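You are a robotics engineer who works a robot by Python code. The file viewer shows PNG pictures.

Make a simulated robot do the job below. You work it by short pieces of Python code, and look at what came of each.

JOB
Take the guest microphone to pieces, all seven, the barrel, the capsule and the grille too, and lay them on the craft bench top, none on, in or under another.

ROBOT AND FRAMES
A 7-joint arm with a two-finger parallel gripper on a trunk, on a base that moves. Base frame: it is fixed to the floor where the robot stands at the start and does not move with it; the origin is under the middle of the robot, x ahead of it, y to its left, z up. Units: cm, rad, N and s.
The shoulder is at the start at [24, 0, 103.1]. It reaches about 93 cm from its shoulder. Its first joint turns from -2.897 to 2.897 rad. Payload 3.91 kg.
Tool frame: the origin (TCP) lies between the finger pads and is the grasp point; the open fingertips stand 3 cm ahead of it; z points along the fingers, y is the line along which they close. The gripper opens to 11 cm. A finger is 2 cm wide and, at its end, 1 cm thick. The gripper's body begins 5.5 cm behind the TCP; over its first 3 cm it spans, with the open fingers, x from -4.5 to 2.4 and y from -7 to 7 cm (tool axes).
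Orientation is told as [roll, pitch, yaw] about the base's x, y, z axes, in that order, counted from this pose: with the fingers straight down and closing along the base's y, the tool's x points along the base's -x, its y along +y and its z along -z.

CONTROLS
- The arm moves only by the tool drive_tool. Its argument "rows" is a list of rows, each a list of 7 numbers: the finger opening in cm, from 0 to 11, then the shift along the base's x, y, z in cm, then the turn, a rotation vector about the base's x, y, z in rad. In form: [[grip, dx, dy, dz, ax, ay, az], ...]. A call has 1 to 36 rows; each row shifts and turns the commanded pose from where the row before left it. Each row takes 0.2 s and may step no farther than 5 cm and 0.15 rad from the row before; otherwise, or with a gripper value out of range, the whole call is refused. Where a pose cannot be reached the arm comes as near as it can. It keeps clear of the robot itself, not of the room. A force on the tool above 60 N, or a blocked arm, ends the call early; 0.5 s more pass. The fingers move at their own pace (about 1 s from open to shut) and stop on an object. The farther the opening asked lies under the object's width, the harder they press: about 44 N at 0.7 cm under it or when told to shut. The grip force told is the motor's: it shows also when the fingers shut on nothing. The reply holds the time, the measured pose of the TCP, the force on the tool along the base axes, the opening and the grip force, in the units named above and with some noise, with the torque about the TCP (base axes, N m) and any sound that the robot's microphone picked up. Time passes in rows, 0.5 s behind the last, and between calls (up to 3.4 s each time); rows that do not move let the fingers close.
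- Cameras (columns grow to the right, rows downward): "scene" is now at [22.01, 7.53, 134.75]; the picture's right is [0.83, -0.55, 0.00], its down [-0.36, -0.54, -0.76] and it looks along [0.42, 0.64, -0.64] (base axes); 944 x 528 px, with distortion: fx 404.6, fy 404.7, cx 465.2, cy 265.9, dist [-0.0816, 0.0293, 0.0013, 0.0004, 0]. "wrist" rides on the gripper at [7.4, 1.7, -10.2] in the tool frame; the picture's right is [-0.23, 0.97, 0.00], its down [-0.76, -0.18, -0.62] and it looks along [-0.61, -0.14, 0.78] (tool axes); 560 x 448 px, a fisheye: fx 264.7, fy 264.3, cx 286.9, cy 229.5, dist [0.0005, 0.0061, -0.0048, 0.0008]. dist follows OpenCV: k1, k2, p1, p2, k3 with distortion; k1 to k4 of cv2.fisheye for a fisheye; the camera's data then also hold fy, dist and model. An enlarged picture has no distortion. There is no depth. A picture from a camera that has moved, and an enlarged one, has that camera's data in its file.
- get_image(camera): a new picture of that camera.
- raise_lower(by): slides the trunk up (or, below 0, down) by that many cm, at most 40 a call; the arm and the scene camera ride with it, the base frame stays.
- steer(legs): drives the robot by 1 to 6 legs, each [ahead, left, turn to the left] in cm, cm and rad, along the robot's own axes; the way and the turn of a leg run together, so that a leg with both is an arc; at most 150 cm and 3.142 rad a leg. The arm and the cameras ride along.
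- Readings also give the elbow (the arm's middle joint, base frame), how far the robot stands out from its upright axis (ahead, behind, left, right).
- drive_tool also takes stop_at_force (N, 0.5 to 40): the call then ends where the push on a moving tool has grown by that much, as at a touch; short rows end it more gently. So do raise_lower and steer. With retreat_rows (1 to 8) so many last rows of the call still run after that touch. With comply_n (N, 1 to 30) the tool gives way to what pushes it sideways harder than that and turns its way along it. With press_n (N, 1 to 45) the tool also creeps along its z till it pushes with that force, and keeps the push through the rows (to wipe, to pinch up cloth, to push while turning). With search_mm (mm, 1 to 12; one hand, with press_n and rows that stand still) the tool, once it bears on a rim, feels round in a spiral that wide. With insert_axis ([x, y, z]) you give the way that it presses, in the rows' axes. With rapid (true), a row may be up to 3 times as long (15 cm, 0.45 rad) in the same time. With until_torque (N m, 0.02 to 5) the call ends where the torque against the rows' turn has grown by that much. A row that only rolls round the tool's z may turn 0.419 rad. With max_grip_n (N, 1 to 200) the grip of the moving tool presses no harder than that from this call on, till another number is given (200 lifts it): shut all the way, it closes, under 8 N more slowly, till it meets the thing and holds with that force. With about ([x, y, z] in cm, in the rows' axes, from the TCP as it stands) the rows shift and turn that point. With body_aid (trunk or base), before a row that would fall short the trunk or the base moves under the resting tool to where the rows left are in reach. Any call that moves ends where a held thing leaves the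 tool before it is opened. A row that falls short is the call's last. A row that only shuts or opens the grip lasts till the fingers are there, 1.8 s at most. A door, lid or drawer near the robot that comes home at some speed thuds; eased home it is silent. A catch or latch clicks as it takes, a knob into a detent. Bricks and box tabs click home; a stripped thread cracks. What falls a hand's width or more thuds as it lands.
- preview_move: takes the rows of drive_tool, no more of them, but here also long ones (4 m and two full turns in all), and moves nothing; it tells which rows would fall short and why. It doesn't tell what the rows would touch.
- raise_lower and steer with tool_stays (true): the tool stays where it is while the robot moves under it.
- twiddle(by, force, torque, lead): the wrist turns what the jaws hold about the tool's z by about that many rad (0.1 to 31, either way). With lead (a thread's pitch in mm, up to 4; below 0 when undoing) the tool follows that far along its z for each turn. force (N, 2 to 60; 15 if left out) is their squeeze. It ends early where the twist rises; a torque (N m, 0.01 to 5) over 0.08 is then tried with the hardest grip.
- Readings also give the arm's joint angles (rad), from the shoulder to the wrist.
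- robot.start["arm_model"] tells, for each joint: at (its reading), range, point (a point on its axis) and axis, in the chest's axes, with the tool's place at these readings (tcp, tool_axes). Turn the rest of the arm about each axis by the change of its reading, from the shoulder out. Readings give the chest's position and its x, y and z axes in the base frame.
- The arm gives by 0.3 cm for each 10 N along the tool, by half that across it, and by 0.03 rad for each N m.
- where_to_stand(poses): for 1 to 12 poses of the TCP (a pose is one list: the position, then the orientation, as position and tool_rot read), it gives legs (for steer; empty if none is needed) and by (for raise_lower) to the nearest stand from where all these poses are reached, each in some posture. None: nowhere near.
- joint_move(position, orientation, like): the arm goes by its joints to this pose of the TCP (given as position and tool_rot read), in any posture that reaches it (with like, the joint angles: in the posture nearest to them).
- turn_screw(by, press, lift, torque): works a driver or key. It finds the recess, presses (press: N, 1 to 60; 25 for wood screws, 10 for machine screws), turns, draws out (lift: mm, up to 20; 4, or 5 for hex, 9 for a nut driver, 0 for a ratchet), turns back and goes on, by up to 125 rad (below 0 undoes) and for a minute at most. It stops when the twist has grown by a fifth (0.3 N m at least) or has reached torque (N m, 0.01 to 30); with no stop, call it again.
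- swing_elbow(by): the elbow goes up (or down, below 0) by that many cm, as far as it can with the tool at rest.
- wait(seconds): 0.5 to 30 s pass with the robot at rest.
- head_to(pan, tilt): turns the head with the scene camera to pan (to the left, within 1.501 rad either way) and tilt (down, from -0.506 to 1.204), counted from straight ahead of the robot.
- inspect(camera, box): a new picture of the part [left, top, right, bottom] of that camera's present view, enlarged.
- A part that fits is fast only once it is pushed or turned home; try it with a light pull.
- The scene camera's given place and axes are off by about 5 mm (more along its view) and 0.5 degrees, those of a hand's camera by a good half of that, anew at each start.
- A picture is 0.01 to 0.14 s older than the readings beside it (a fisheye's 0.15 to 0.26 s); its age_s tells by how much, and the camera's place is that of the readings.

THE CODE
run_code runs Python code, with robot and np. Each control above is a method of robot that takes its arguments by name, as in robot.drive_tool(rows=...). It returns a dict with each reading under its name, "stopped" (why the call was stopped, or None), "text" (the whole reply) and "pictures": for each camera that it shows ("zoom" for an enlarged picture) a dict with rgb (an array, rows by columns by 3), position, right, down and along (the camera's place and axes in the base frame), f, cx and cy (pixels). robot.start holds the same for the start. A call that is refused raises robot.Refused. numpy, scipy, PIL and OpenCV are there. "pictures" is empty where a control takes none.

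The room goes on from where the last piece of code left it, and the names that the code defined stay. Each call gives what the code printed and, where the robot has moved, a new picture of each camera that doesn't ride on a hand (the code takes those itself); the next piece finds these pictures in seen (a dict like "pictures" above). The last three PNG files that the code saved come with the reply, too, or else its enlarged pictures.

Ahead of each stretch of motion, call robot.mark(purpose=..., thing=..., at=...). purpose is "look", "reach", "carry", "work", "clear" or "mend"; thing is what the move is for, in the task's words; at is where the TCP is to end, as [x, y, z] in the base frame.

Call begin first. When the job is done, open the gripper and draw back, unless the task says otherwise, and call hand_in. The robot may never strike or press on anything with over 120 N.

Request:
begin()

```text
The code runs in /workdir/runs/start0.
time_s: 0.0
position: [51.34, 20.99, 121.58]
tool_rot: [0.0, 0.001, 0.0]
contact_force: [-0.6, -0.6, 0.0]
ft_torque: [0.03, 0.0, -0.01]
gripper_width: 11.01
finger_force: 0.1
joint angles: [0.468, 2.147, -0.904, 1.73, -0.815, 2.011, -1.497]
elbow: [50.97, -10.54, 124.74]
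trunk travel left (down, up): [-54.6, 13.6]
robot x, y, heading: [-0.02, -0.41, 0.006]
stands out: [59.1, 34.0, 34.0, 34.0]
chest position: [13.91, 0.04, 103.13]
chest axes: [[1.0, 0.0, 0.0], [0.0, 1.0, 0.0], [0.0, 0.0, 1.0]]
head pan, tilt: [0.983, 0.702]
at 0 s; pictures: scene
```

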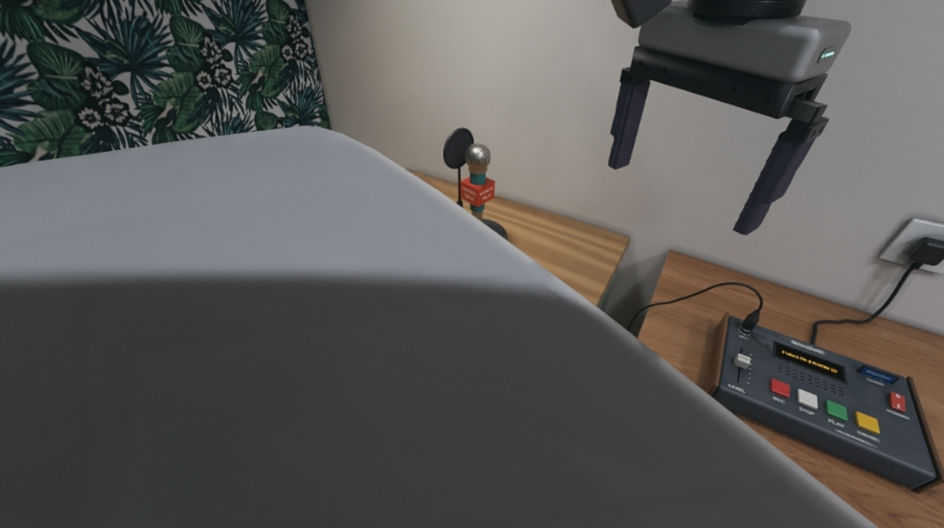

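```python
import json
from PIL import Image
s=robot.start
print({k:(v if k!='pictures' else None) for k,v in s.items() if k not in ('text',)})
for k,v in s['pictures'].items():
    print(k,{a:b for a,b in v.items() if a!='rgb'})
w=robot.get_image(camera='wrist')
print(w['text'])
Image.fromarray(w['pictures']['wrist']['rgb']).save('w.png')
z=robot.inspect(camera='scene',box=[400,110,560,260])
Image.fromarray(z['pictures']['zoom']['rgb']).save('z.png')
print(z['text'])
```

```text
{'stopped': None, 'time_s': 0.0, 'position': [51.34, 20.99, 121.58], 'tool_rot': [0.0, 0.001, 0.0], 'contact_force': [-0.6, -0.6, 0.0], 'ft_torque': [0.03, 0.0, -0.01], 'gripper_width': 11.01, 'finger_force': 0.1, 'joint angles': [0.468, 2.147, -0.904, 1.73, -0.815, 2.011, -1.497], 'elbow': [50.97, -10.54, 124.74], 'trunk travel left (down, up)': [-54.6, 13.6], 'robot x, y, heading': [-0.02, -0.41, 0.006], 'stands out': [59.1, 34.0, 34.0, 34.0], 'chest position': [13.91, 0.04, 103.13], 'chest axes': [[1.0, 0.0, 0.0], [0.0, 1.0, 0.0], [0.0, 0.0, 1.0]], 'head pan, tilt': [0.983, 0.702], 'pictures': None, 'arm_model': {'at': [0.46757, 2.14728, -0.90391, 1.72945, -0.81577, 2.00992, -1.49802], 'range': [[-2.86234, 2.86234], [-1.15192, 2.16421], [-2.56563, 2.56563], [0.03491, 2.56563], [-2.86234, 2.86234], [-2.00713, 2.00713], [-3.00197, 3.00197]], 'point': [[10.0, 0.0, 10.0], [10.0, 0.0, 0.0], [18.08, -4.08, 5.89], [37.13, -10.59, 21.45], [39.01, -1.03, 28.55], [37.4, 21.06, 38.97], [37.4, 21.06, 31.97]], 'axis': [[0.0, 0.0, -1.0], [-0.4507, -0.8927, 0.0], [0.7484, -0.3778, 0.5451], [-0.6611, -0.3591, 0.6588], [-0.0658, 0.9024, 0.4259], [-0.9974, -0.0726, -0.0003], [0.0002, 0.0007, -1.0]], 'slides': [False, False, False, False, False, False, False], 'tcp': [37.4, 21.07, 18.47], 'tool_axes': [[-1.0, 0.0002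, -0.0002], [0.0002, 1.0, 0.0007], [0.0002, 0.0007, -1.0]]}}
scene {'position': array([ 22.01,   7.53, 134.75]), 'right': array([ 0.8324, -0.5542,  0.    ]), 'down': array([-0.3574, -0.5368, -0.7643]), 'along': array([ 0.4236,  0.6362, -0.6449]), 'f': 404.6, 'cx': 465.2, 'cy': 265.9, 'fy': 404.7, 'dist': array([-0.0816,  0.0293,  0.0013,  0.0004,  0.    ]), 'model': 'radial', 'age_s': 0.033}
wrist {'position': array([ 44.  ,  22.78, 131.82]), 'right': array([0.2261, 0.9741, 0.0015]), 'down': array([ 0.7615, -0.1777,  0.6233]), 'along': array([ 0.6074, -0.1398, -0.7819]), 'f': 264.7, 'cx': 286.9, 'cy': 229.5, 'fy': 264.3, 'dist': array([ 0.0005,  0.0061, -0.0048,  0.0008]), 'model': 'fisheye', 'age_s': 0.194}
taken
3.42 times; it has an f, cx and cy of its own
at 0 s; pictures: w.png, z.png
```

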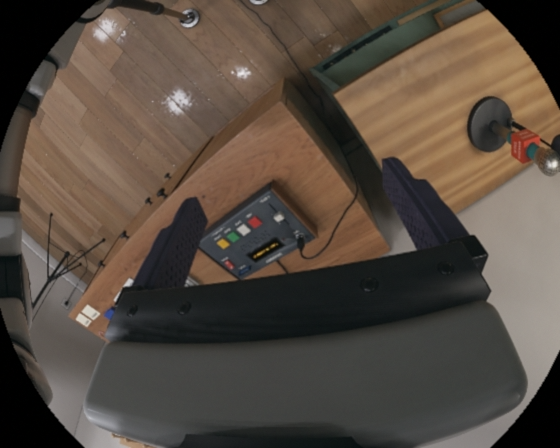

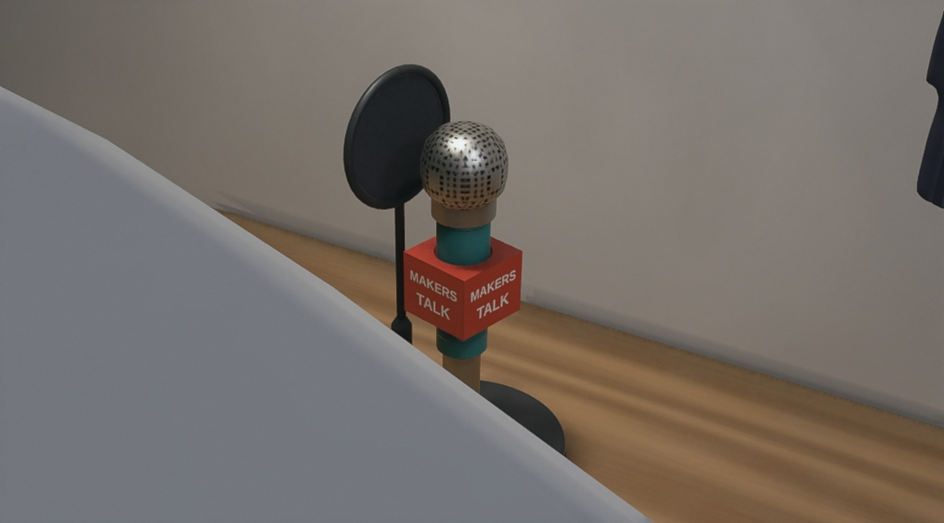

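```python
import cv2
def ray(p,u,v):
    K=np.array([[p['f'],0,p['cx']],[0,p.get('fy',p['f']),p['cy']],[0,0,1.]])
    pt=np.array([[[u,v]]],float)
    m=p.get('model')
    if m=='fisheye': x,y=cv2.fisheye.undistortPoints(pt,K,np.array(p['dist'],float).reshape(4,1))[0,0]
    elif m=='radial': x,y=cv2.undistortPointsIter(pt,K,np.array(p['dist'],float),None,None,(3,100,1e-9))[0,0]
    else: x,y=(u-p['cx'])/p['f'],(v-p['cy'])/p.get('fy',p['f'])
    d=x*np.array(p['right'])+y*np.array(p['down'])+np.array(p['along'])
    return np.array(p['position'],float),d/np.linalg.norm(d)
def proj(p,X):
    X=np.atleast_2d(np.array(X,float))-np.array(p['position'])
    C=np.stack([X@np.array(p['right']),X@np.array(p['down']),X@np.array(p['along'])],1)
    K=np.array([[p['f'],0,p['cx']],[0,p.get('fy',p['f']),p['cy']],[0,0,1.]])
    m=p.get('model')
    if m=='fisheye': o=cv2.fisheye.projectPoints(C[None],np.zeros(3),np.zeros(3),K,np.array(p['dist'],float))[0][0]
    elif m=='radial': o=cv2.projectPoints(C,np.zeros(3),np.zeros(3),K,np.array(p['dist'],float))[0][:,0]
    else: o=np.stack([C[:,0]/C[:,2]*K[0,0]+K[0,2],C[:,1]/C[:,2]*K[1,1]+K[1,2]],1)
    return o
def tri(*rs):
    A=np.zeros((3,3));b=np.zeros(3)
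    for o,d in rs:
        M=np.eye(3)-np.outer(d,d);A+=M;b+=M@o
    X=np.linalg.solve(A,b)
    return X,[float(np.linalg.norm(np.cross(X-o,d))) for o,d in rs]
def onz(p,u,v,z):
    o,d=ray(p,u,v);return o+d*(z-o[2])/d[2]
S0=s['pictures']['scene'];W0=w['pictures']['wrist']
np.set_printoptions(precision=2,suppress=True)
print('grille',tri(ray(S0,478,157),ray(W0,547,161)))
print('flag',tri(ray(S0,478,191),ray(W0,525,146)))
print('corner',tri(ray(S0,630,237),ray(W0,413,245)))
print('desk corner',tri(ray(S0,669,251),ray(W0,389,252)))
print('rec',tri(ray(S0,780,388),ray(W0,255,223)))
z=robot.inspect(camera='wrist',box=[420,60,560,200]);Image.fromarray(z['pictures']['zoom']['rgb']).save('z.png')
z=robot.inspect(camera='wrist',box=[290,0,560,260]);Image.fromarray(z['pictures']['zoom']['rgb']).save('z2.png')
z=robot.inspect(camera='scene',box=[690,290,944,500]);Image.fromarray(z['pictures']['zoom']['rgb']).save('z3.png')
```

```text
grille (array([ 62.37,  63.87, 102.43]), [0.035760307415107974, 0.03576030741511942])
flag (array([63.21, 65.16, 94.68]), [0.2593670141075042, 0.2593670141075064])
corner (array([95.3 , 47.42, 81.34]), [1.2980324108746506, 1.2980324108746524])
desk corner (array([97.22, 39.67, 81.34]), [0.22411115589685376, 0.22411115589687008])
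rec (array([75.82,  8.42, 86.57]), [0.02504857878505228, 0.02504857878505083])
at 0 s; pictures: z.png, z2.png, z3.png
```

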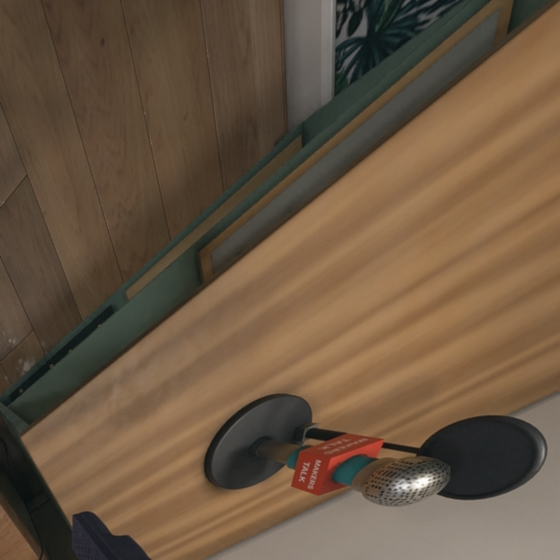

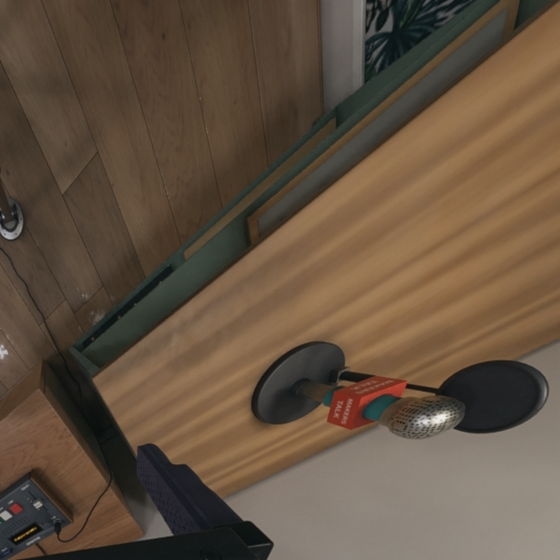

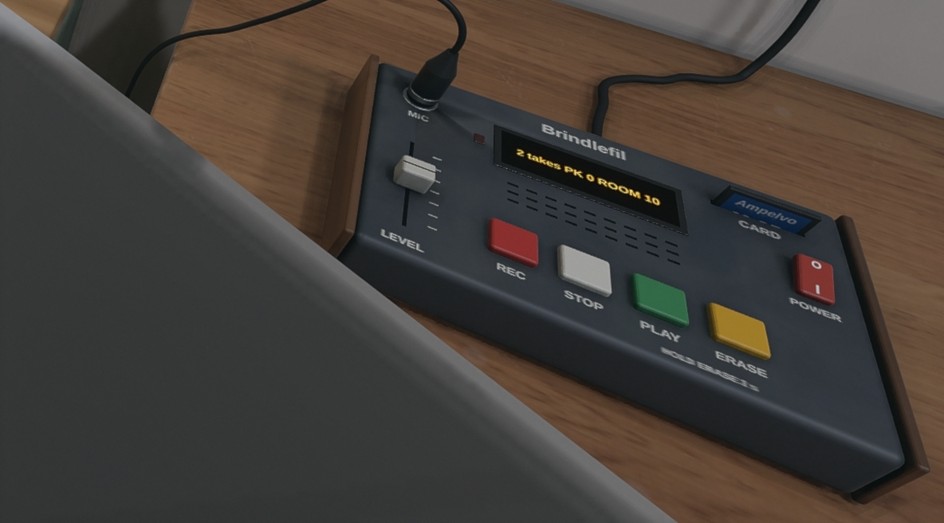

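```python
for nm,uv in dict(c0=(335,93),e1=(420,47),e2=(488,10),side=(380,168),back=(455,213),back2=(530,168),foot=(489,124),dk=(286,99),dk2=(389,252),dk3=(70,316),dk4=(160,213)).items():
    print(nm,onz(W0,*uv,81.3))
for nm,uv in dict(a=(190,17),b=(260,0),cab=(290,50),leg=(312,70),dk=(285,80),tri=(62,265)).items():
    print(nm,onz(W0,*uv,0))
z=robot.inspect(camera='wrist',box=[60,0,330,170]);Image.fromarray(z['pictures']['zoom']['rgb']).save('z.png')
z=robot.inspect(camera='wrist',box=[0,180,220,400]);Image.fromarray(z['pictures']['zoom']['rgb']).save('z2.png')
```

```text
c0 [53.55 29.84 81.3 ]
e1 [46.06 48.11 81.3 ]
e2 [36.91 66.43 81.3 ]
side [71.19 37.28 81.3 ]
back [87.97 58.94 81.3 ]
back2 [77.21 85.31 81.3 ]
foot [63.49 66.17 81.3 ]
dk [52.9  20.62 81.3 ]
dk2 [97.48 39.55 81.3 ]
dk3 [ 113.73 -109.13   81.3 ]
dk4 [ 70.83 -16.09  81.3 ]
a [ 12.88 -16.05   0.  ]
b [15.82 17.19  0.  ]
cab [43.66 24.52  0.  ]
leg [55.5  32.43  0.  ]
dk [57.72 18.87  0.  ]
tri [ 139.58 -229.91    0.  ]
at 0 s; pictures: z.png, z2.png
```

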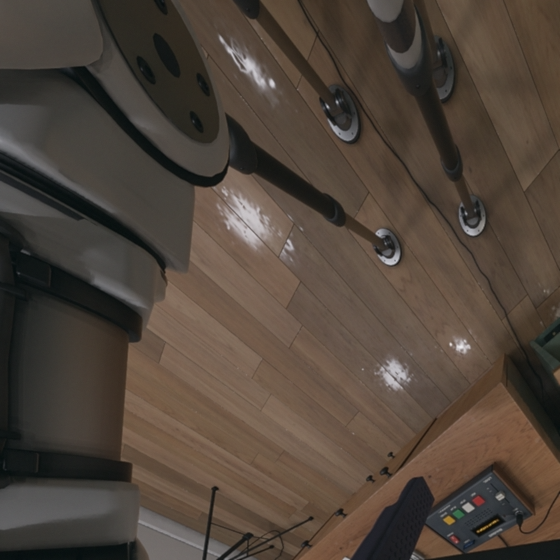

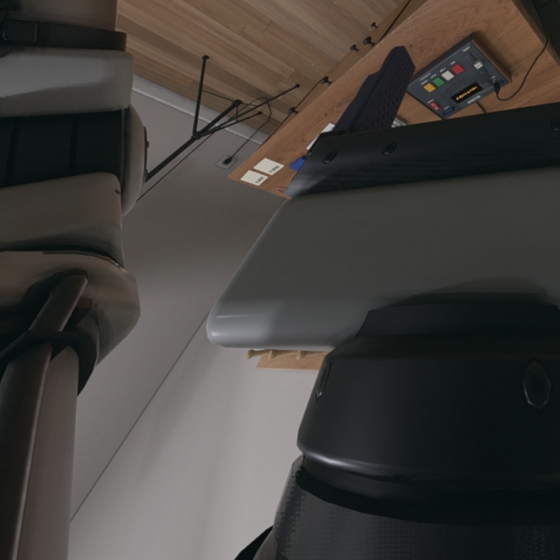

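```python
z=robot.inspect(camera='wrist',box=[250,0,500,60]);Z=z['pictures']['zoom'];Image.fromarray(Z['rgb']).save('z.png')
print(z['text'],{a:b for a,b in Z.items() if a!='rgb'})
for uv in [(0,0),(280,0),(559,0),(0,280),(559,280)]: print(uv,onz(Z,*uv,0))
z=robot.inspect(camera='scene',box=[0,0,420,240]);Image.fromarray(z['pictures']['zoom']['rgb']).save('z2.png')
z=robot.inspect(camera='scene',box=[430,120,530,245]);Z1=z['pictures']['zoom'];Image.fromarray(Z1['rgb']).save('z3.png')
n=np.array([0.91,0.414,0]);t=np.array([-0.414,0.91,0])
for uv in [(410,168),(630,237),(520,203)]:
    P=onz(S0,*uv,81.3);print(P,P@n,P@t)
```

```text
0.91 times; it has an f, cx and cy of its own {'position': array([ 44.  ,  22.78, 131.82]), 'right': array([0.23, 0.97, 0.  ]), 'down': array([ 0.76, -0.18,  0.62]), 'along': array([ 0.61, -0.14, -0.78]), 'f': 239.8, 'cx': 45.6, 'cy': 514.0, 'age_s': 0.194}
(0, 0) [-22.45  26.26   0.  ]
(280, 0) [-6.07 97.1   0.  ]
(559, 0) [ 10.29 167.81   0.  ]
(0, 280) [27.06  8.4   0.  ]
(559, 280) [ 77.11 224.19   0.  ]
[ 68.2  105.79  81.3 ] 105.85791056662072 68.03960363861147
[93.93 48.01 81.3 ] 105.35621778036158 4.8057882677136226
[82.26 73.08 81.3 ] 105.11630831223651 32.44832270221591
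at 0 s; pictures: z.png, z2.png, z3.png
```

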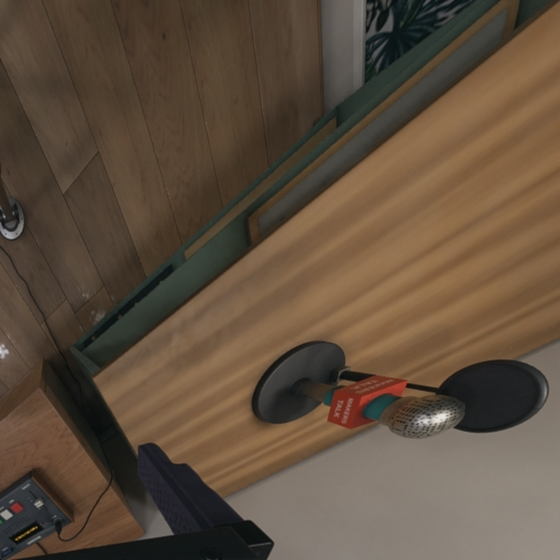

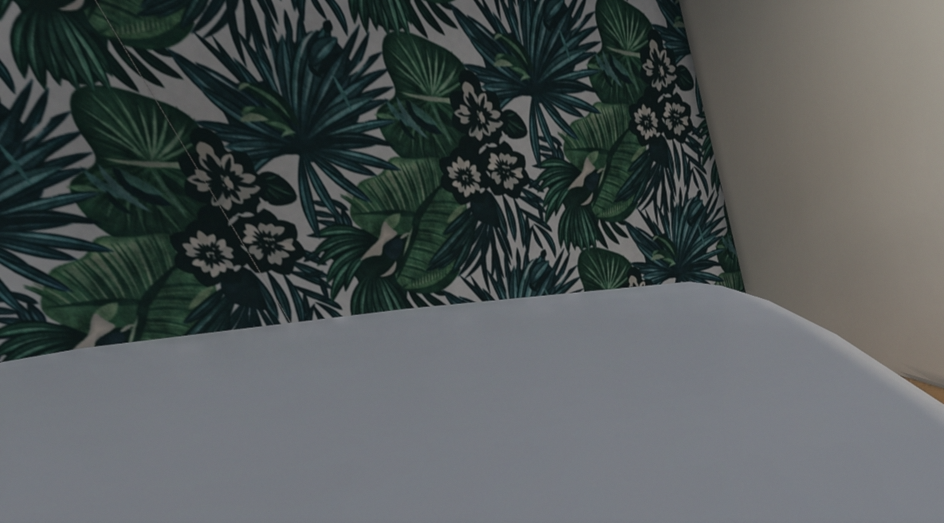

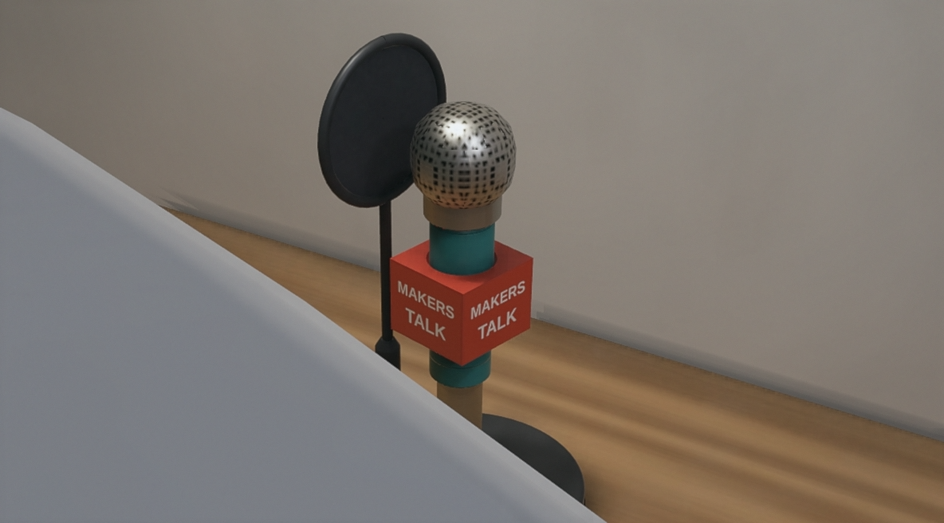

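```python
def leg(cur,tg):
    x,y,h=cur;th=tg[2]-h
    d=np.array([[np.cos(h),np.sin(h)],[-np.sin(h),np.cos(h)]])@np.array([tg[0]-x,tg[1]-y])
    M=np.eye(2) if abs(th)<1e-4 else np.array([[np.sin(th),-(1-np.cos(th))],[1-np.cos(th),np.sin(th)]])/th
    a=np.linalg.solve(M,d);return [float(a[0]),float(a[1]),float(th)]
L=leg([-0.02,-0.41,0.006],[2.06,31.7,0.427]);print(L)
robot.mark(purpose='reach',thing='guest microphone',at=[40.0,72.5,121.6])
r=robot.steer(legs=[L]);print(r['text'])
robot.mark(purpose='look',thing='guest microphone',at=r['position'])
r=robot.head_to(pan=0.1,tilt=0.72);print(r['text'])
w=robot.get_image(camera='wrist');W1=w['pictures']['wrist'];Image.fromarray(W1['rgb']).save('w.png')
```

```text
[8.995361330751267, 31.143074421397866, 0.421]
time_s: 2.9
position: [40.47, 72.55, 121.59]
tool_rot: [0.002, -0.001, 0.42]
contact_force: [-0.1, -0.2, -0.2]
ft_torque: [-0.05, 0.0, 0.01]
gripper_width: 11.01
finger_force: 0.1
joint angles: [0.468, 2.149, -0.904, 1.73, -0.815, 2.011, -1.497]
elbow: [53.2, 43.43, 124.61]
trunk travel left (down, up): [-54.6, 13.6]
robot x, y, heading: [2.57, 32.22, 0.42]
stands out: [59.1, 34.0, 34.0, 34.0]
chest position: [15.12, 38.02, 103.2]
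chest axes: [[0.9128, 0.4084, -0.0002], [-0.4084, 0.9128, -0.0001], [0.0001, 0.0002, 1.0]]
head pan, tilt: [0.983, 0.702]
time_s: 4.5
position: [40.74, 72.33, 121.57]
tool_rot: [0.002, -0.001, 0.42]
contact_force: [0.1, 0.7, 0.0]
ft_torque: [-0.03, 0.0, 0.0]
gripper_width: 11.01
finger_force: 0.0
joint angles: [0.468, 2.147, -0.904, 1.73, -0.815, 2.011, -1.497]
elbow: [53.2, 43.43, 124.61]
trunk travel left (down, up): [-54.6, 13.6]
robot x, y, heading: [2.58, 32.19, 0.42]
stands out: [59.1, 34.0, 34.0, 34.0]
chest position: [15.12, 37.97, 103.2]
chest axes: [[0.913, 0.4081, 0.0], [-0.4081, 0.913, 0.0], [0.0, 0.0, 1.0]]
head pan, tilt: [0.101, 0.723]
at 4 s; pictures: scene, w.png
```

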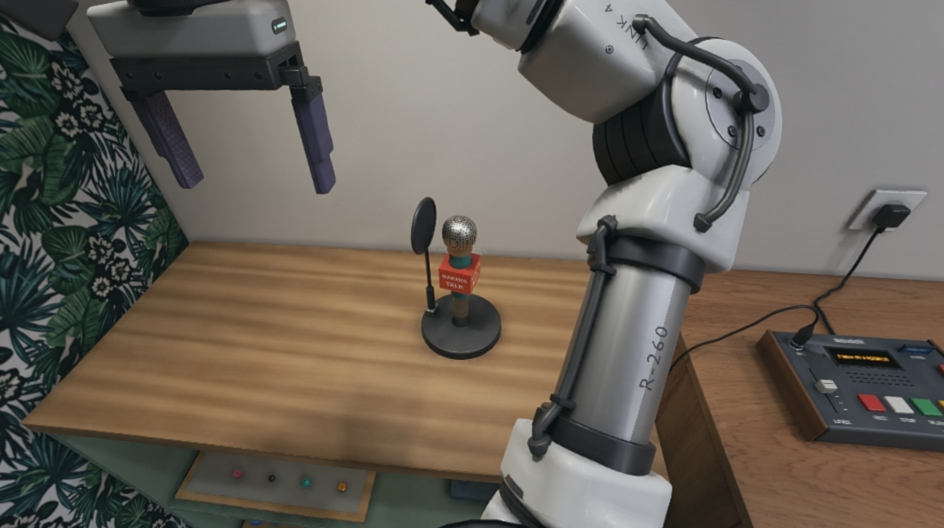

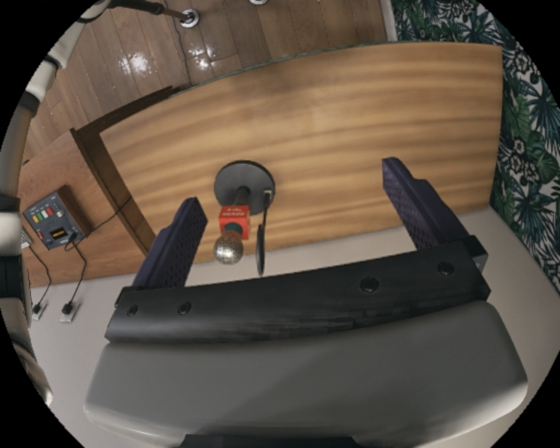

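```python
S1=seen['scene'];print({a:b for a,b in S1.items() if a!='rgb'})
def zoom(cam,box,name):
    z=robot.inspect(camera=cam,box=box);Z=z['pictures']['zoom'];Image.fromarray(Z['rgb']).save(name);return Z
Za=zoom('scene',[380,190,540,280],'a.png')
Zb=zoom('scene',[380,272,540,362],'b.png')
Zc=zoom('wrist',[185,155,305,280],'c.png')
```

```text
{'position': array([ 25.59,  43.58, 134.55]), 'right': array([ 0.5 , -0.87,  0.  ]), 'down': array([-0.57, -0.33, -0.75]), 'along': array([ 0.65,  0.37, -0.66]), 'f': 404.6, 'cx': 465.2, 'cy': 265.9, 'fy': 404.7, 'dist': array([-0.08,  0.03,  0.  ,  0.  ,  0.  ]), 'model': 'radial', 'age_s': 0.043}
at 4 s; pictures: a.png, b.png, c.png
```

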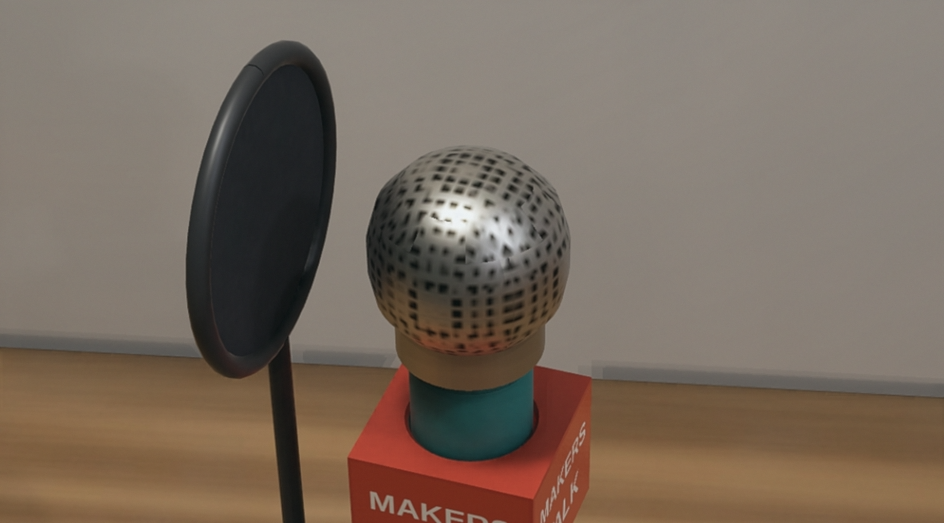

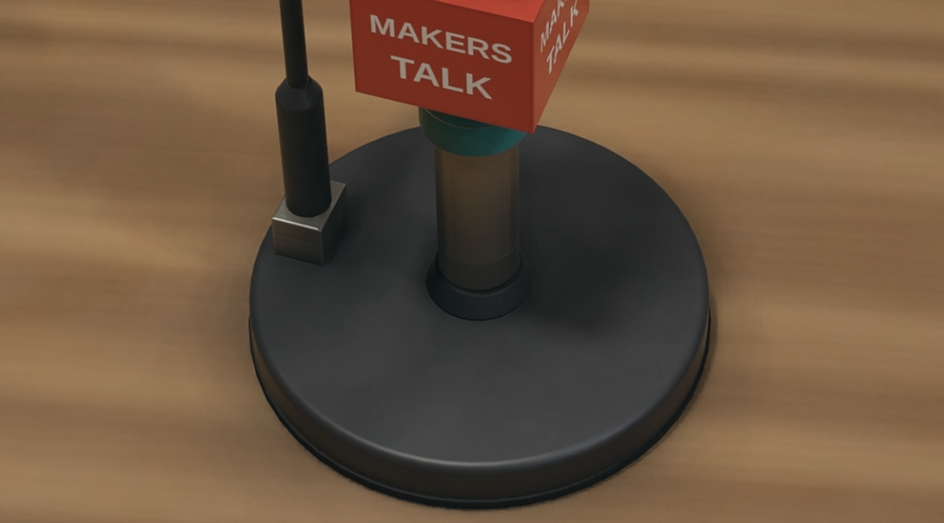

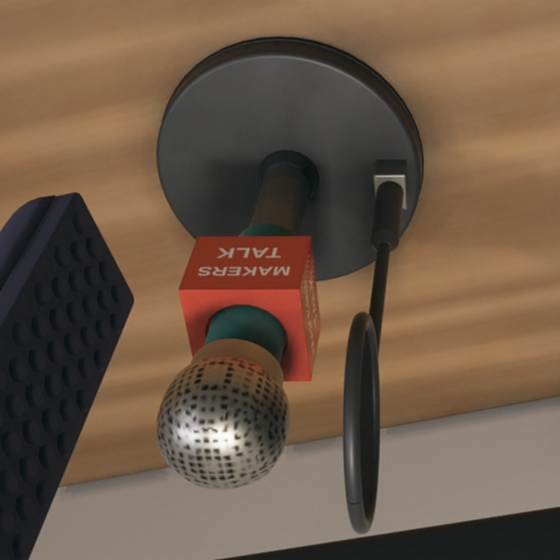

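```python
np.set_printoptions(precision=2,suppress=True)
def pr(nm,*rs):
    X,e=tri(*rs);print(nm,X,np.round(e,2));return X
G=pr('grille',ray(Za,468,248),ray(Zc,223,422),ray(Z1,464,153))
pr('flag top front left',ray(Za,348,458),ray(Zc,301,289),ray(Z1,463,293))
pr('flag top front right',ray(Za,534,499),ray(Zc,179,289),ray(Z1,533,257))
pr('flag top back left',ray(Zc,311,381),ray(Z1,391,257))
pr('flag bot front left',ray(Zb,356,91),ray(Zc,312,236),ray(Z1,463,366))
pr('flag bot front right',ray(Zb,531,133),ray(Zc,196,237),ray(Z1,530,327))
pr('pop centre',ray(Za,262,209),ray(Zc,362,422),ray(Z1,382,120))
pr('sock top fl',ray(Zb,272,218),ray(Zc,405,175))
pr('sock top fr',ray(Zb,322,228),ray(Zc,375,175))
pr('sock bot fl',ray(Zb,275,254),ray(Zc,406,160))
pr('pop sleeve top',ray(Zb,298,86),ray(Zc,384,242),ray(Z1,387,341))
pr('stem bottom',ray(Zb,478,283),ray(Zc,288,178))
Zd=zoom('scene',[160,430,520,528],'a.png')
```

```text
grille [ 64.34  66.97 100.64] [0.23 0.59 0.36]
flag top front left [64.62 69.45 92.04] [1.32 1.32 1.57]
flag top front right [63.98 63.89 95.15] [0.93 1.83 2.71]
flag top back left [63.64 70.23 95.47] [1.3 1.3]
flag bot front left [64.68 69.46 87.73] [1.35 1.4  1.61]
flag bot front right [63.84 63.86 91.42] [0.98 1.87 2.8 ]
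pop centre [ 63.29  72.3  100.58] [0.24 0.54 0.32]
sock top fl [62.38 73.03 82.92] [0.58 0.58]
sock top fr [62.71 71.51 82.95] [0.63 0.63]
sock bot fl [62.36 73.01 81.38] [0.56 0.56]
pop sleeve top [63.35 72.32 88.19] [0.4  0.78 0.4 ]
stem bottom [64.46 67.09 81.46] [0.47 0.47]
at 4 s; pictures: a.png
```

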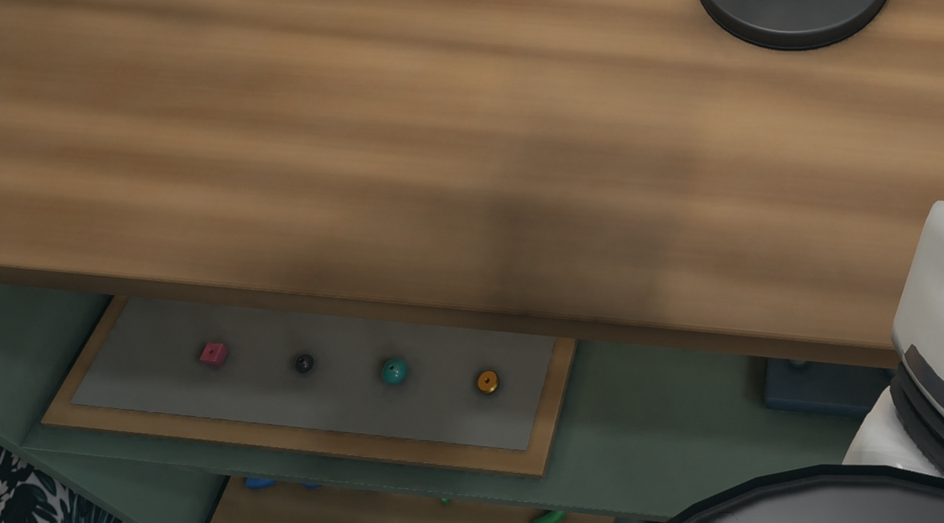

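```python
from scipy.spatial.transform import Rotation as Rot
R0=np.diag([-1.,1,-1])
def toolR(rpy): return Rot.from_euler('xyz',rpy).as_matrix()@R0
st1=r
P1=np.array(r['position']);R1=toolR(r['tool_rot'])
print('wrist cam in tool',R1.T@(W1['position']-P1),R1.T@W1['right'],R1.T@W1['down'],R1.T@W1['along'])
print(W1['position'],P1)
def draw(Z,pts,name,scale=1):
    im=Z['rgb'].copy()
    if scale!=1: im=cv2.resize(im,None,fx=scale,fy=scale,interpolation=cv2.INTER_CUBIC)
    for q in proj(Z,pts):
        q=(q+0.5)*scale-0.5
        cv2.drawMarker(im,(int(round(q[0])),int(round(q[1]))),(0,255,0),cv2.MARKER_CROSS,7,1)
    Image.fromarray(im).save(name)
tips=np.array([[x,y,3] for x in(-1,1) for y in (-6.5,-5.5,5.5,6.5)])
Zf=zoom('scene',[130,80,370,215],'a.png');draw(Zf,P1+tips@R1.T,'a.png')
Zg=zoom('wrist',[150,180,230,260],'b.png');draw(Zg,P1+tips@R1.T,'b.png')
Zh=zoom('wrist',[360,140,440,220],'c.png');draw(Zh,P1+tips@R1.T,'c.png')
```

```text
wrist cam in tool [  7.49   1.83 -10.29] [-0.23  0.97  0.  ] [-0.76 -0.18 -0.62] [-0.61 -0.14  0.78]
[ 33.15  70.92 131.86] [ 40.74  72.33 121.57]
at 4 s; pictures: a.png, b.png, c.png
```

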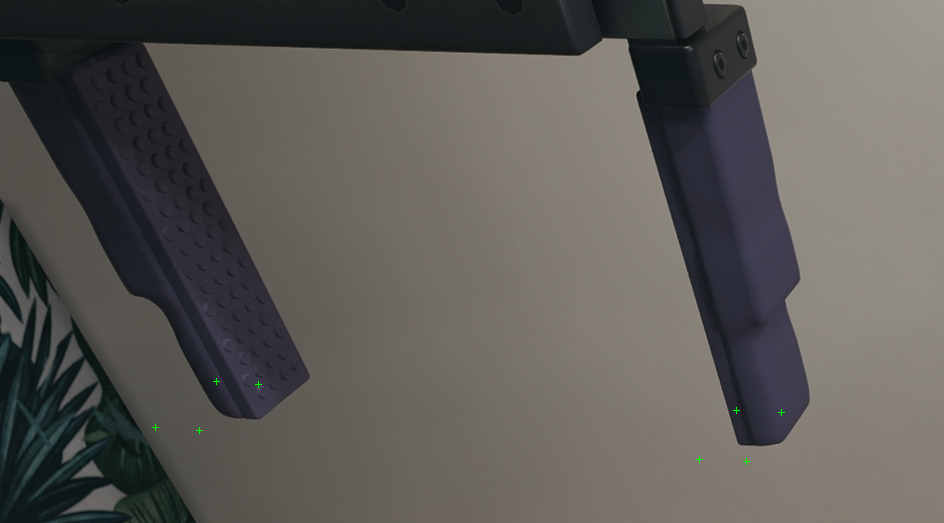

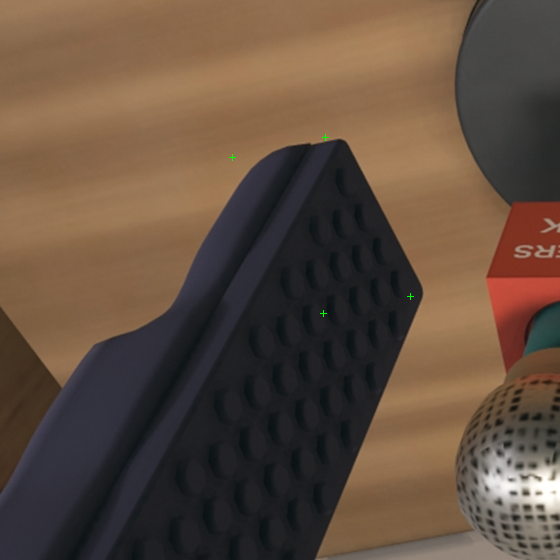

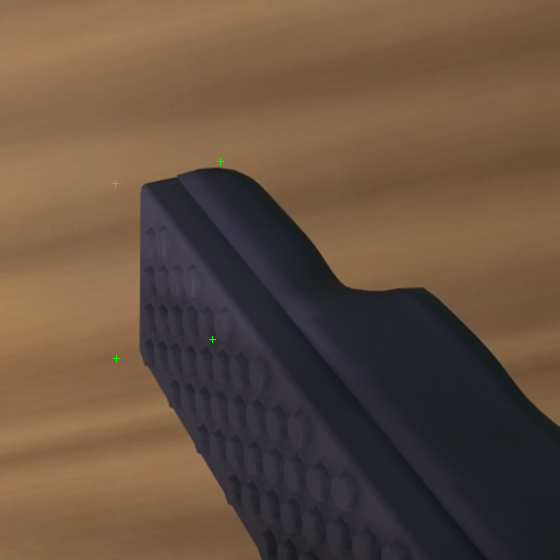

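```python
def mosaic(Zs,name):
    h=max(z['rgb'].shape[0] for z in Zs)
    Image.fromarray(np.hstack([np.pad(z['rgb'],((0,h-z['rgb'].shape[0]),(0,0),(0,0))) for z in Zs])).save(name)
Zs_l=zoom('scene',[0,220,260,450],'a.png')
Zw_l=zoom('wrist',[400,25,540,225],'b.png')
Zs_r=zoom('scene',[740,290,944,460],'c.png')
Zw_r=zoom('wrist',[10,170,110,270],'d.png')
mosaic([Zw_l,Zw_r],'b.png')
import os;os.remove('d.png')
```

```text
at 4 s; pictures: a.png, c.png, b.png
```

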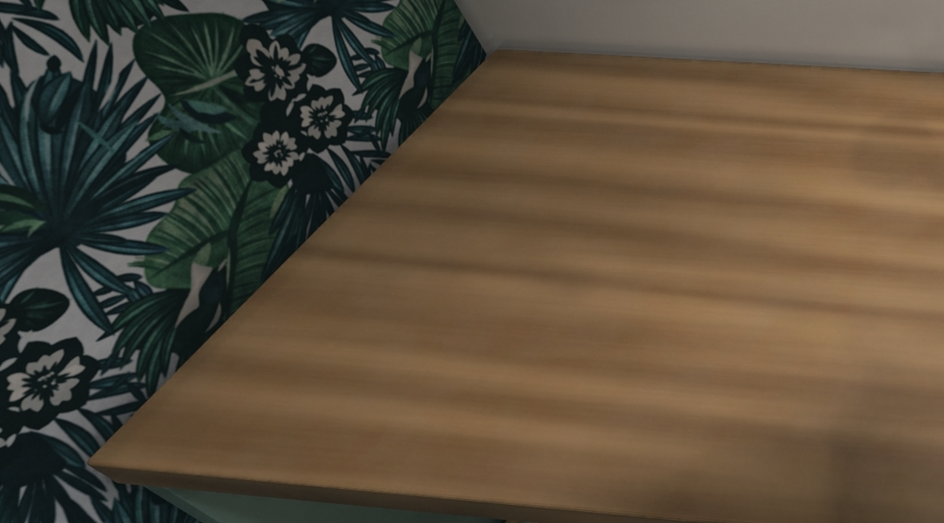

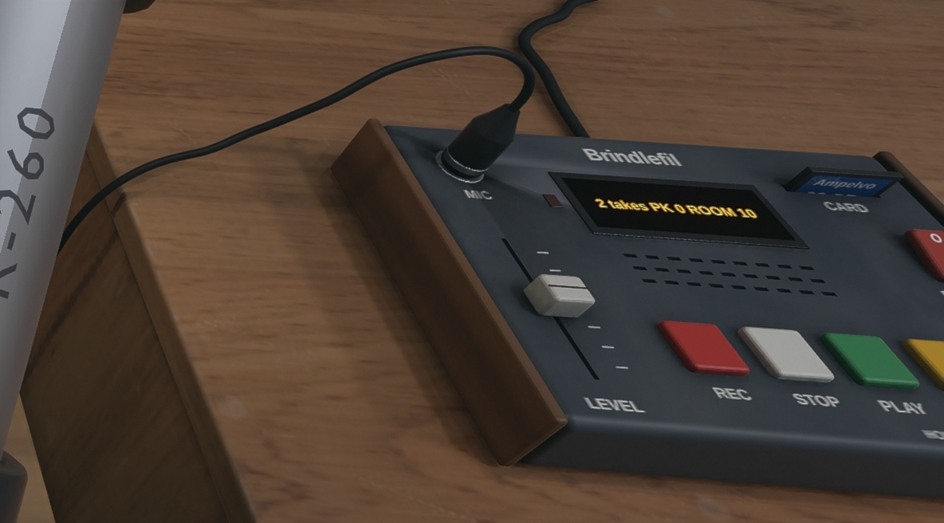

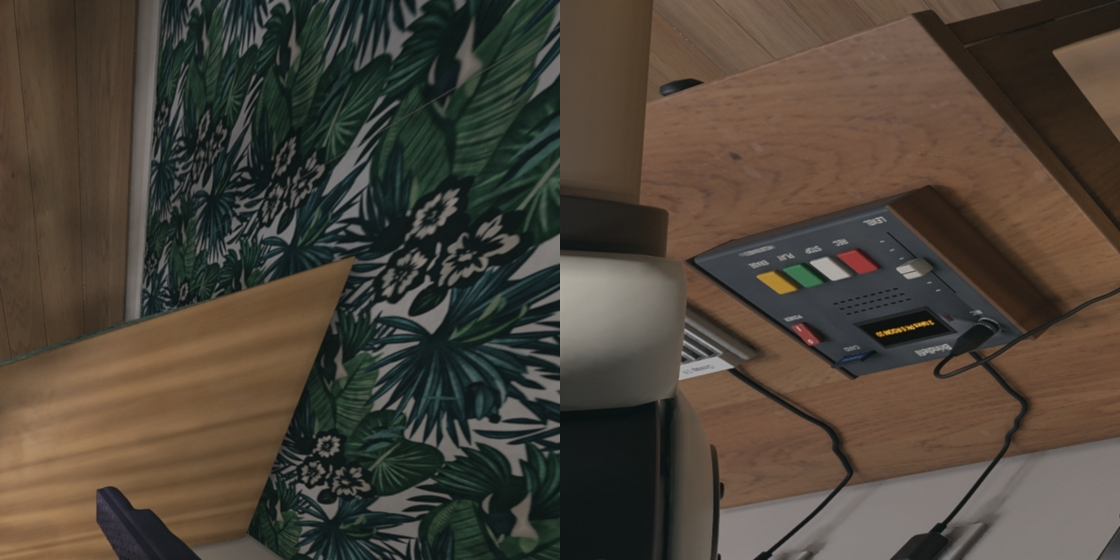

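```python
from scipy.optimize import least_squares
H=0.42
U=np.array([np.cos(H),np.sin(H),0]);V=np.array([-np.sin(H),np.cos(H),0]);Zv=np.array([0,0,1.])
B=np.stack([U,V,Zv],1)   # uvz -> base
def cor(p,e):
    Rc=np.stack([p['right'],p['down'],p['along']],1)
    q=dict(p);Rn=Rc@Rot.from_rotvec(e[:3]).as_matrix()
    q['right'],q['down'],q['along']=Rn.T;q['position']=np.array(p['position'])+Rc@e[3:]
    return q
def T(x,y,z): return P1+R1@np.array([x,y,z])
known=[('s',Zf,(260,419),T(1,5.5,3)),('s',Zf,(310,377),T(-1,5.5,3)),('s',Zf,(739,444),T(1,-5.5,3)),
 ('w',Zg,(344,139),T(1,-5.5,3)),('w',Zg,(424,295),T(-1,-5.5,3)),('w',Zh,(141,186),T(1,5.5,3)),('w',Zh,(140,355),T(-1,5.5,3))]
obs={
'grille':[('s',Za,(468,248)),('w',Zc,(223,422)),('s',Z1,(464,153))],
'ftfl':[('s',Za,(348,458)),('w',Zc,(301,289)),('s',Z1,(391,257))],
'ftfr':[('s',Za,(534,499)),('w',Zc,(179,289)),('s',Z1,(463,293)),('w',Z,(327,421))],
'ftbr':[('s',Za,(592,377)),('s',Z1,(533,257))],
'fbfl':[('s',Zb,(356,91)),('w',Zc,(312,236)),('s',Z1,(392,329))],
'fbfr':[('s',Zb,(531,133)),('w',Zc,(196,237)),('s',Z1,(463,366))],
'pop':[('s',Za,(262,209)),('w',Zc,(362,422)),('s',Z1,(382,120))],
'stfl':[('s',Zb,(272,218)),('w',Zc,(405,175))],
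'stfr':[('s',Zb,(322,228)),('w',Zc,(375,175))],
'sbfl':[('s',Zb,(275,254)),('w',Zc,(406,160))],
'bfl':[('s',Zs_l,(88,463)),('w',Zw_l,(354,257))],
'bbl':[('s',Zs_l,(492,50)),('w',Zw_l,(247,535))],
'bfr':[('w',Zw_r,(493,51)),('w',Z,(93,379))],
'rec':[('s',Zs_r,(704,346)),('w',Zw_r,(297,261)),('s',S0,(780,388)),('w',W0,(255,223))],
'play':[('s',Zs_r,(872,358)),('w',Zw_r,(243,275)),('s',S0,(837,410))],
}
def solve(obs,known,verbose=True,sig=0.0012):
    names=list(obs)
    X0=np.concatenate([np.zeros(12)]+[tri(*[ray(p,*uv) for c,p,uv in obs[k]])[0] for k in names])
    def res(x):
        E={'s':x[:6],'w':x[6:12]};out=[x[:3]/0.009,x[3:6]/0.6,x[6:9]/0.005,x[9:12]/0.3]
        def one(c,p,uv,X,ex=0.05):
            o,d=ray(cor(p,E[c]),*uv);v=X-o;L=np.linalg.norm(v)
            return np.cross(v,d)/np.hypot(L*sig,ex)
        for c,p,uv,X in known: out.append(one(c,p,uv,X,0.07))
        for i,k in enumerate(names):
            for c,p,uv in obs[k]: out.append(one(c,p,uv,x[12+3*i:15+3*i]))
        return np.concatenate(out)
    so=least_squares(res,X0,loss='soft_l1');x=so.x
    E={'s':x[:6],'w':x[6:12]};pts={k:x[12+3*i:15+3*i] for i,k in enumerate(names)}
    if verbose:
        print('cost',so.cost,'s',np.round(x[:3]*57.3,2),x[3:6],'w',np.round(x[6:9]*57.3,2),x[9:12])
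        for k in names: print(k,pts[k]@B,[round(float(np.linalg.norm(np.cross(pts[k]-ray(cor(p,E[c]),*uv)[0],ray(cor(p,E[c]),*uv)[1]))),2) for c,p,uv in obs[k]])
        print([round(float(np.linalg.norm(np.cross(X-ray(cor(p,E[c]),*uv)[0],ray(cor(p,E[c]),*uv)[1]))),2) for c,p,uv,X in known])
    return E,pts
E,pts=solve(obs,known)
print('tcp',P1@B,'robot',np.array([2.58,32.19,0])@B)
```

```text
cost 78.65121837717032 s [-0.55 -0.87  0.07] [ 0.44  0.29 -1.41] w [ 0.36  0.15 -0.37] [-0.22  0.09 -0.05]
grille [ 85.51  35.17 100.33] [0.03, 0.03, 0.03]
ftfl [83.74 38.21 94.73] [0.04, 0.01, 0.05]
ftfr [82.83 33.17 94.52] [0.1, 0.07, 0.32, 3.28]
ftbr [87.36 32.18 94.87] [0.01, 0.02]
fbfl [83.74 38.22 90.68] [0.02, 0.01, 0.03]
fbfr [82.55 33.27 90.82] [0.06, 0.05, 0.05]
pop [ 86.61  40.5  100.36] [0.03, 0.03, 0.06]
stfl [85.97 41.54 82.76] [0.02, 0.01]
stfr [85.7  40.   82.71] [0.04, 0.03]
sbfl [85.93 41.53 81.2 ] [0.06, 0.04]
bfl [59.4  99.44 79.64] [0.03, 0.02]
bbl [103.97 101.15  79.34] [0.25, 0.12]
bfr [61.38  5.08 79.47] [0.05, 0.04]
rec [ 73.46 -24.39  84.41] [0.07, 0.03, 0.01, 0.06]
play [ 73.62 -31.49  84.4 ] [0.06, 0.09, 0.07]
[0.04, 0.07, 0.21, 0.05, 0.05, 0.08, 0.11]
tcp [ 66.69  49.43 121.57] robot [15.48 28.34  0.  ]
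at 4 s; pictures: none, as the robot has not moved
```

```python
obs['ftfr']=obs['ftfr'][:3]
E,pts=solve(obs,known)
def C(p,c): return cor(p,E[c])
def circ(c,r,n=60,axis='z',yaw=0):
    a=np.linspace(0,2*np.pi,n,endpoint=False)
    if axis=='z': d=np.stack([np.cos(a),np.sin(a),0*a],1)
    else: d=np.stack([np.cos(a)*np.cos(yaw),np.cos(a)*np.sin(yaw),np.sin(a)],1)
    return (np.array(c)+r*d)@B.T
def dots(Z,c,P):
    im=Z['rgb'].copy()
    for q in proj(C(Z,c),P):
        if np.all(np.abs(q)<5000): cv2.circle(im,(int(round(q[0])),int(round(q[1]))),1,(0,255,0),-1)
    return im
def axz(Z,c,uv,ax,r=0):
    # height where ray passes nearest side of cylinder radius r about vertical axis ax
    o,d=ray(C(Z,c),*uv);o=o@B;d=d@B
    s=((np.array(ax)-o[:2])@d[:2])/(d[:2]@d[:2]);miss=np.cross(d[:2]/np.linalg.norm(d[:2]),np.array(ax)-o[:2])
    if r>abs(miss): s-=np.sqrt(r*r-miss*miss)/np.linalg.norm(d[:2])
    return round(float(o[2]+s*d[2]),2),round(float(-miss),2)
ax=(pts['grille']@B)[:2]
for nm,Zz,uv in [('ballL',Za,(366,248)),('ballR',Za,(571,248)),('colL',Za,(396,345)),('colR',Za,(546,345)),('barL',Za,(410,410)),('barR',Za,(534,410)),('stemL',Zb,(436,200)),('stemR',Zb,(520,200)),('baseL',Zb,(249,310)),('baseR',Zb,(711,310)),('bossL',Zb,(426,283)),('bossR',Zb,(529,283)),('lowbarL',Zb,(419,115)),('z1 lowL',Z1,(430,370)),('z1 lowR',Z1,(490,370)),('z1 stemL',Z1,(437,395)),('z1 stemR',Z1,(482,395))]:
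    print(nm,axz(Zz,'s',uv,ax))
print('collar bottom',axz(Za,'s',(471,390),ax,1.8),axz(Z1,'s',(462,231),ax,1.8))
print('barrel bottom',axz(Zb,'s',(476,156),ax,1.55),axz(Z1,'s',(460,388),ax,1.55))
print('barrel line',axz(Zb,'s',(470,128),ax,1.55))
print('stem line',axz(Zb,'s',(478,264),ax,1.2),'stem bot',axz(Zb,'s',(478,290),ax,1.2),'boss bot',axz(Zb,'s',(478,320),ax,1.55))
print('base top edge',axz(Zb,'s',(480,465),ax,6.4),'base bot',axz(Zb,'s',(480,508),ax,6.5))
```

```text
cost 10.59285644080975 s [-0.4  -0.63 -0.03] [ 0.16  0.3  -1.31] w [ 0.13 -0.03 -0.34] [-0.16  0.02  0.06]
grille [ 85.45  35.18 100.54] [0.04, 0.04, 0.08]
ftfl [83.71 38.19 94.97] [0.03, 0.01, 0.06]
ftfr [82.56 33.29 95.04] [0.02, 0.01, 0.03]
ftbr [87.41 32.21 95.05] [0.0, 0.01]
fbfl [83.73 38.19 90.93] [0.01, 0.01, 0.01]
fbfr [82.54 33.26 91.07] [0.09, 0.05, 0.06]
pop [ 86.53  40.48 100.58] [0.05, 0.02, 0.05]
stfl [85.95 41.46 83.08] [0.03, 0.02]
stfr [85.68 39.94 83.03] [0.03, 0.02]
sbfl [85.92 41.45 81.53] [0.07, 0.05]
bfl [59.71 99.23 79.52] [0.07, 0.04]
bbl [104.08 100.73  79.45] [0.19, 0.1]
bfr [61.51  4.88 79.37] [0.03, 0.02]
rec [ 73.46 -24.35  84.69] [0.01, 0.07, 0.07, 0.08]
play [ 73.61 -31.36  84.72] [0.05, 0.12, 0.05]
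[0.02, 0.09, 0.12, 0.05, 0.01, 0.04, 0.08]
ballL (100.74, 2.52)
ballR (100.62, -2.5)
colL (97.62, 1.9)
colR (97.52, -1.9)
barL (95.41, 1.62)
barR (95.32, -1.6)
stemL (85.16, 1.22)
stemR (85.08, -1.21)
baseL (81.65, 6.92)
baseR (81.19, -6.95)
bossL (81.54, 1.61)
bossR (81.42, -1.48)
lowbarL (88.7, 1.6)
z1 lowL (88.57, 1.52)
z1 lowR (88.61, -1.59)
z1 stemL (87.03, 1.15)
z1 stemR (87.06, -1.21)
collar bottom (97.54, 0.03) (97.46, -0.04)
barrel bottom (88.56, 0.03) (88.47, -0.05)
barrel line (89.66, 0.19)
stem line (83.66, 0.04) stem bot (82.51, 0.06) boss bot (81.57, 0.08)
base top edge (81.12, 0.12) base bot (79.22, 0.15)
at 4 s; pictures: none, as the robot has not moved
```

```python
def crop(Z,box,sc=3,g=0.6):
    im=Z['rgb'][box[1]:box[3],box[0]:box[2]].astype(float)/255
    im=(im**g*255).astype(np.uint8)
    return cv2.resize(im,None,fx=sc,fy=sc,interpolation=cv2.INTER_CUBIC)
def avgzoom(cam,box,n=6):
    Zs=[robot.inspect(camera=cam,box=box)['pictures']['zoom'] for i in range(n)]
    Z=dict(Zs[0]);Z['rgb']=np.mean([z['rgb'] for z in Zs],0).astype(np.uint8);return Z
Zb2=avgzoom('scene',[380,272,540,362])
Image.fromarray(crop(Zb2,(240,60,560,340),3)).save('a.png')
Zc2=avgzoom('wrist',[205,160,295,250])
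Image.fromarray(crop(Zc2,(100,60,500,360),2.4)).save('b.png')
pc=pts['pop']@B
yaw=-0.215
im=dots(Za,'s',circ(pc,3.8,axis='v',yaw=yaw));im2=dots(Zc,'w',circ(pc,3.8,axis='v',yaw=yaw))
Image.fromarray(np.hstack([im[:,:600],im2[20:543]])).save('c.png')
for nm,Zz,uv in [('rodL',Zb,(280,20)),('rodR',Zb,(303,20)),('slL',Zb,(279,150)),('slR',Zb,(327,150)),('rodtopL',Za,(269,370)),('rodtopR',Za,(292,370)),('sltop',Zb,(298,88)),('slbot',Zb,(308,205))]:
    print(nm,axz(Zz,'s',uv,pc[:2]))
```

```text
rodL (90.75, 0.31)
rodR (90.67, -0.33)
slL (85.58, 0.7)
slR (85.38, -0.69)
rodtopL (95.34, 0.26)
rodtopR (95.27, -0.34)
sltop (88.03, -0.01)
slbot (83.08, 0.01)
at 4 s; pictures: a.png, b.png, c.png
```

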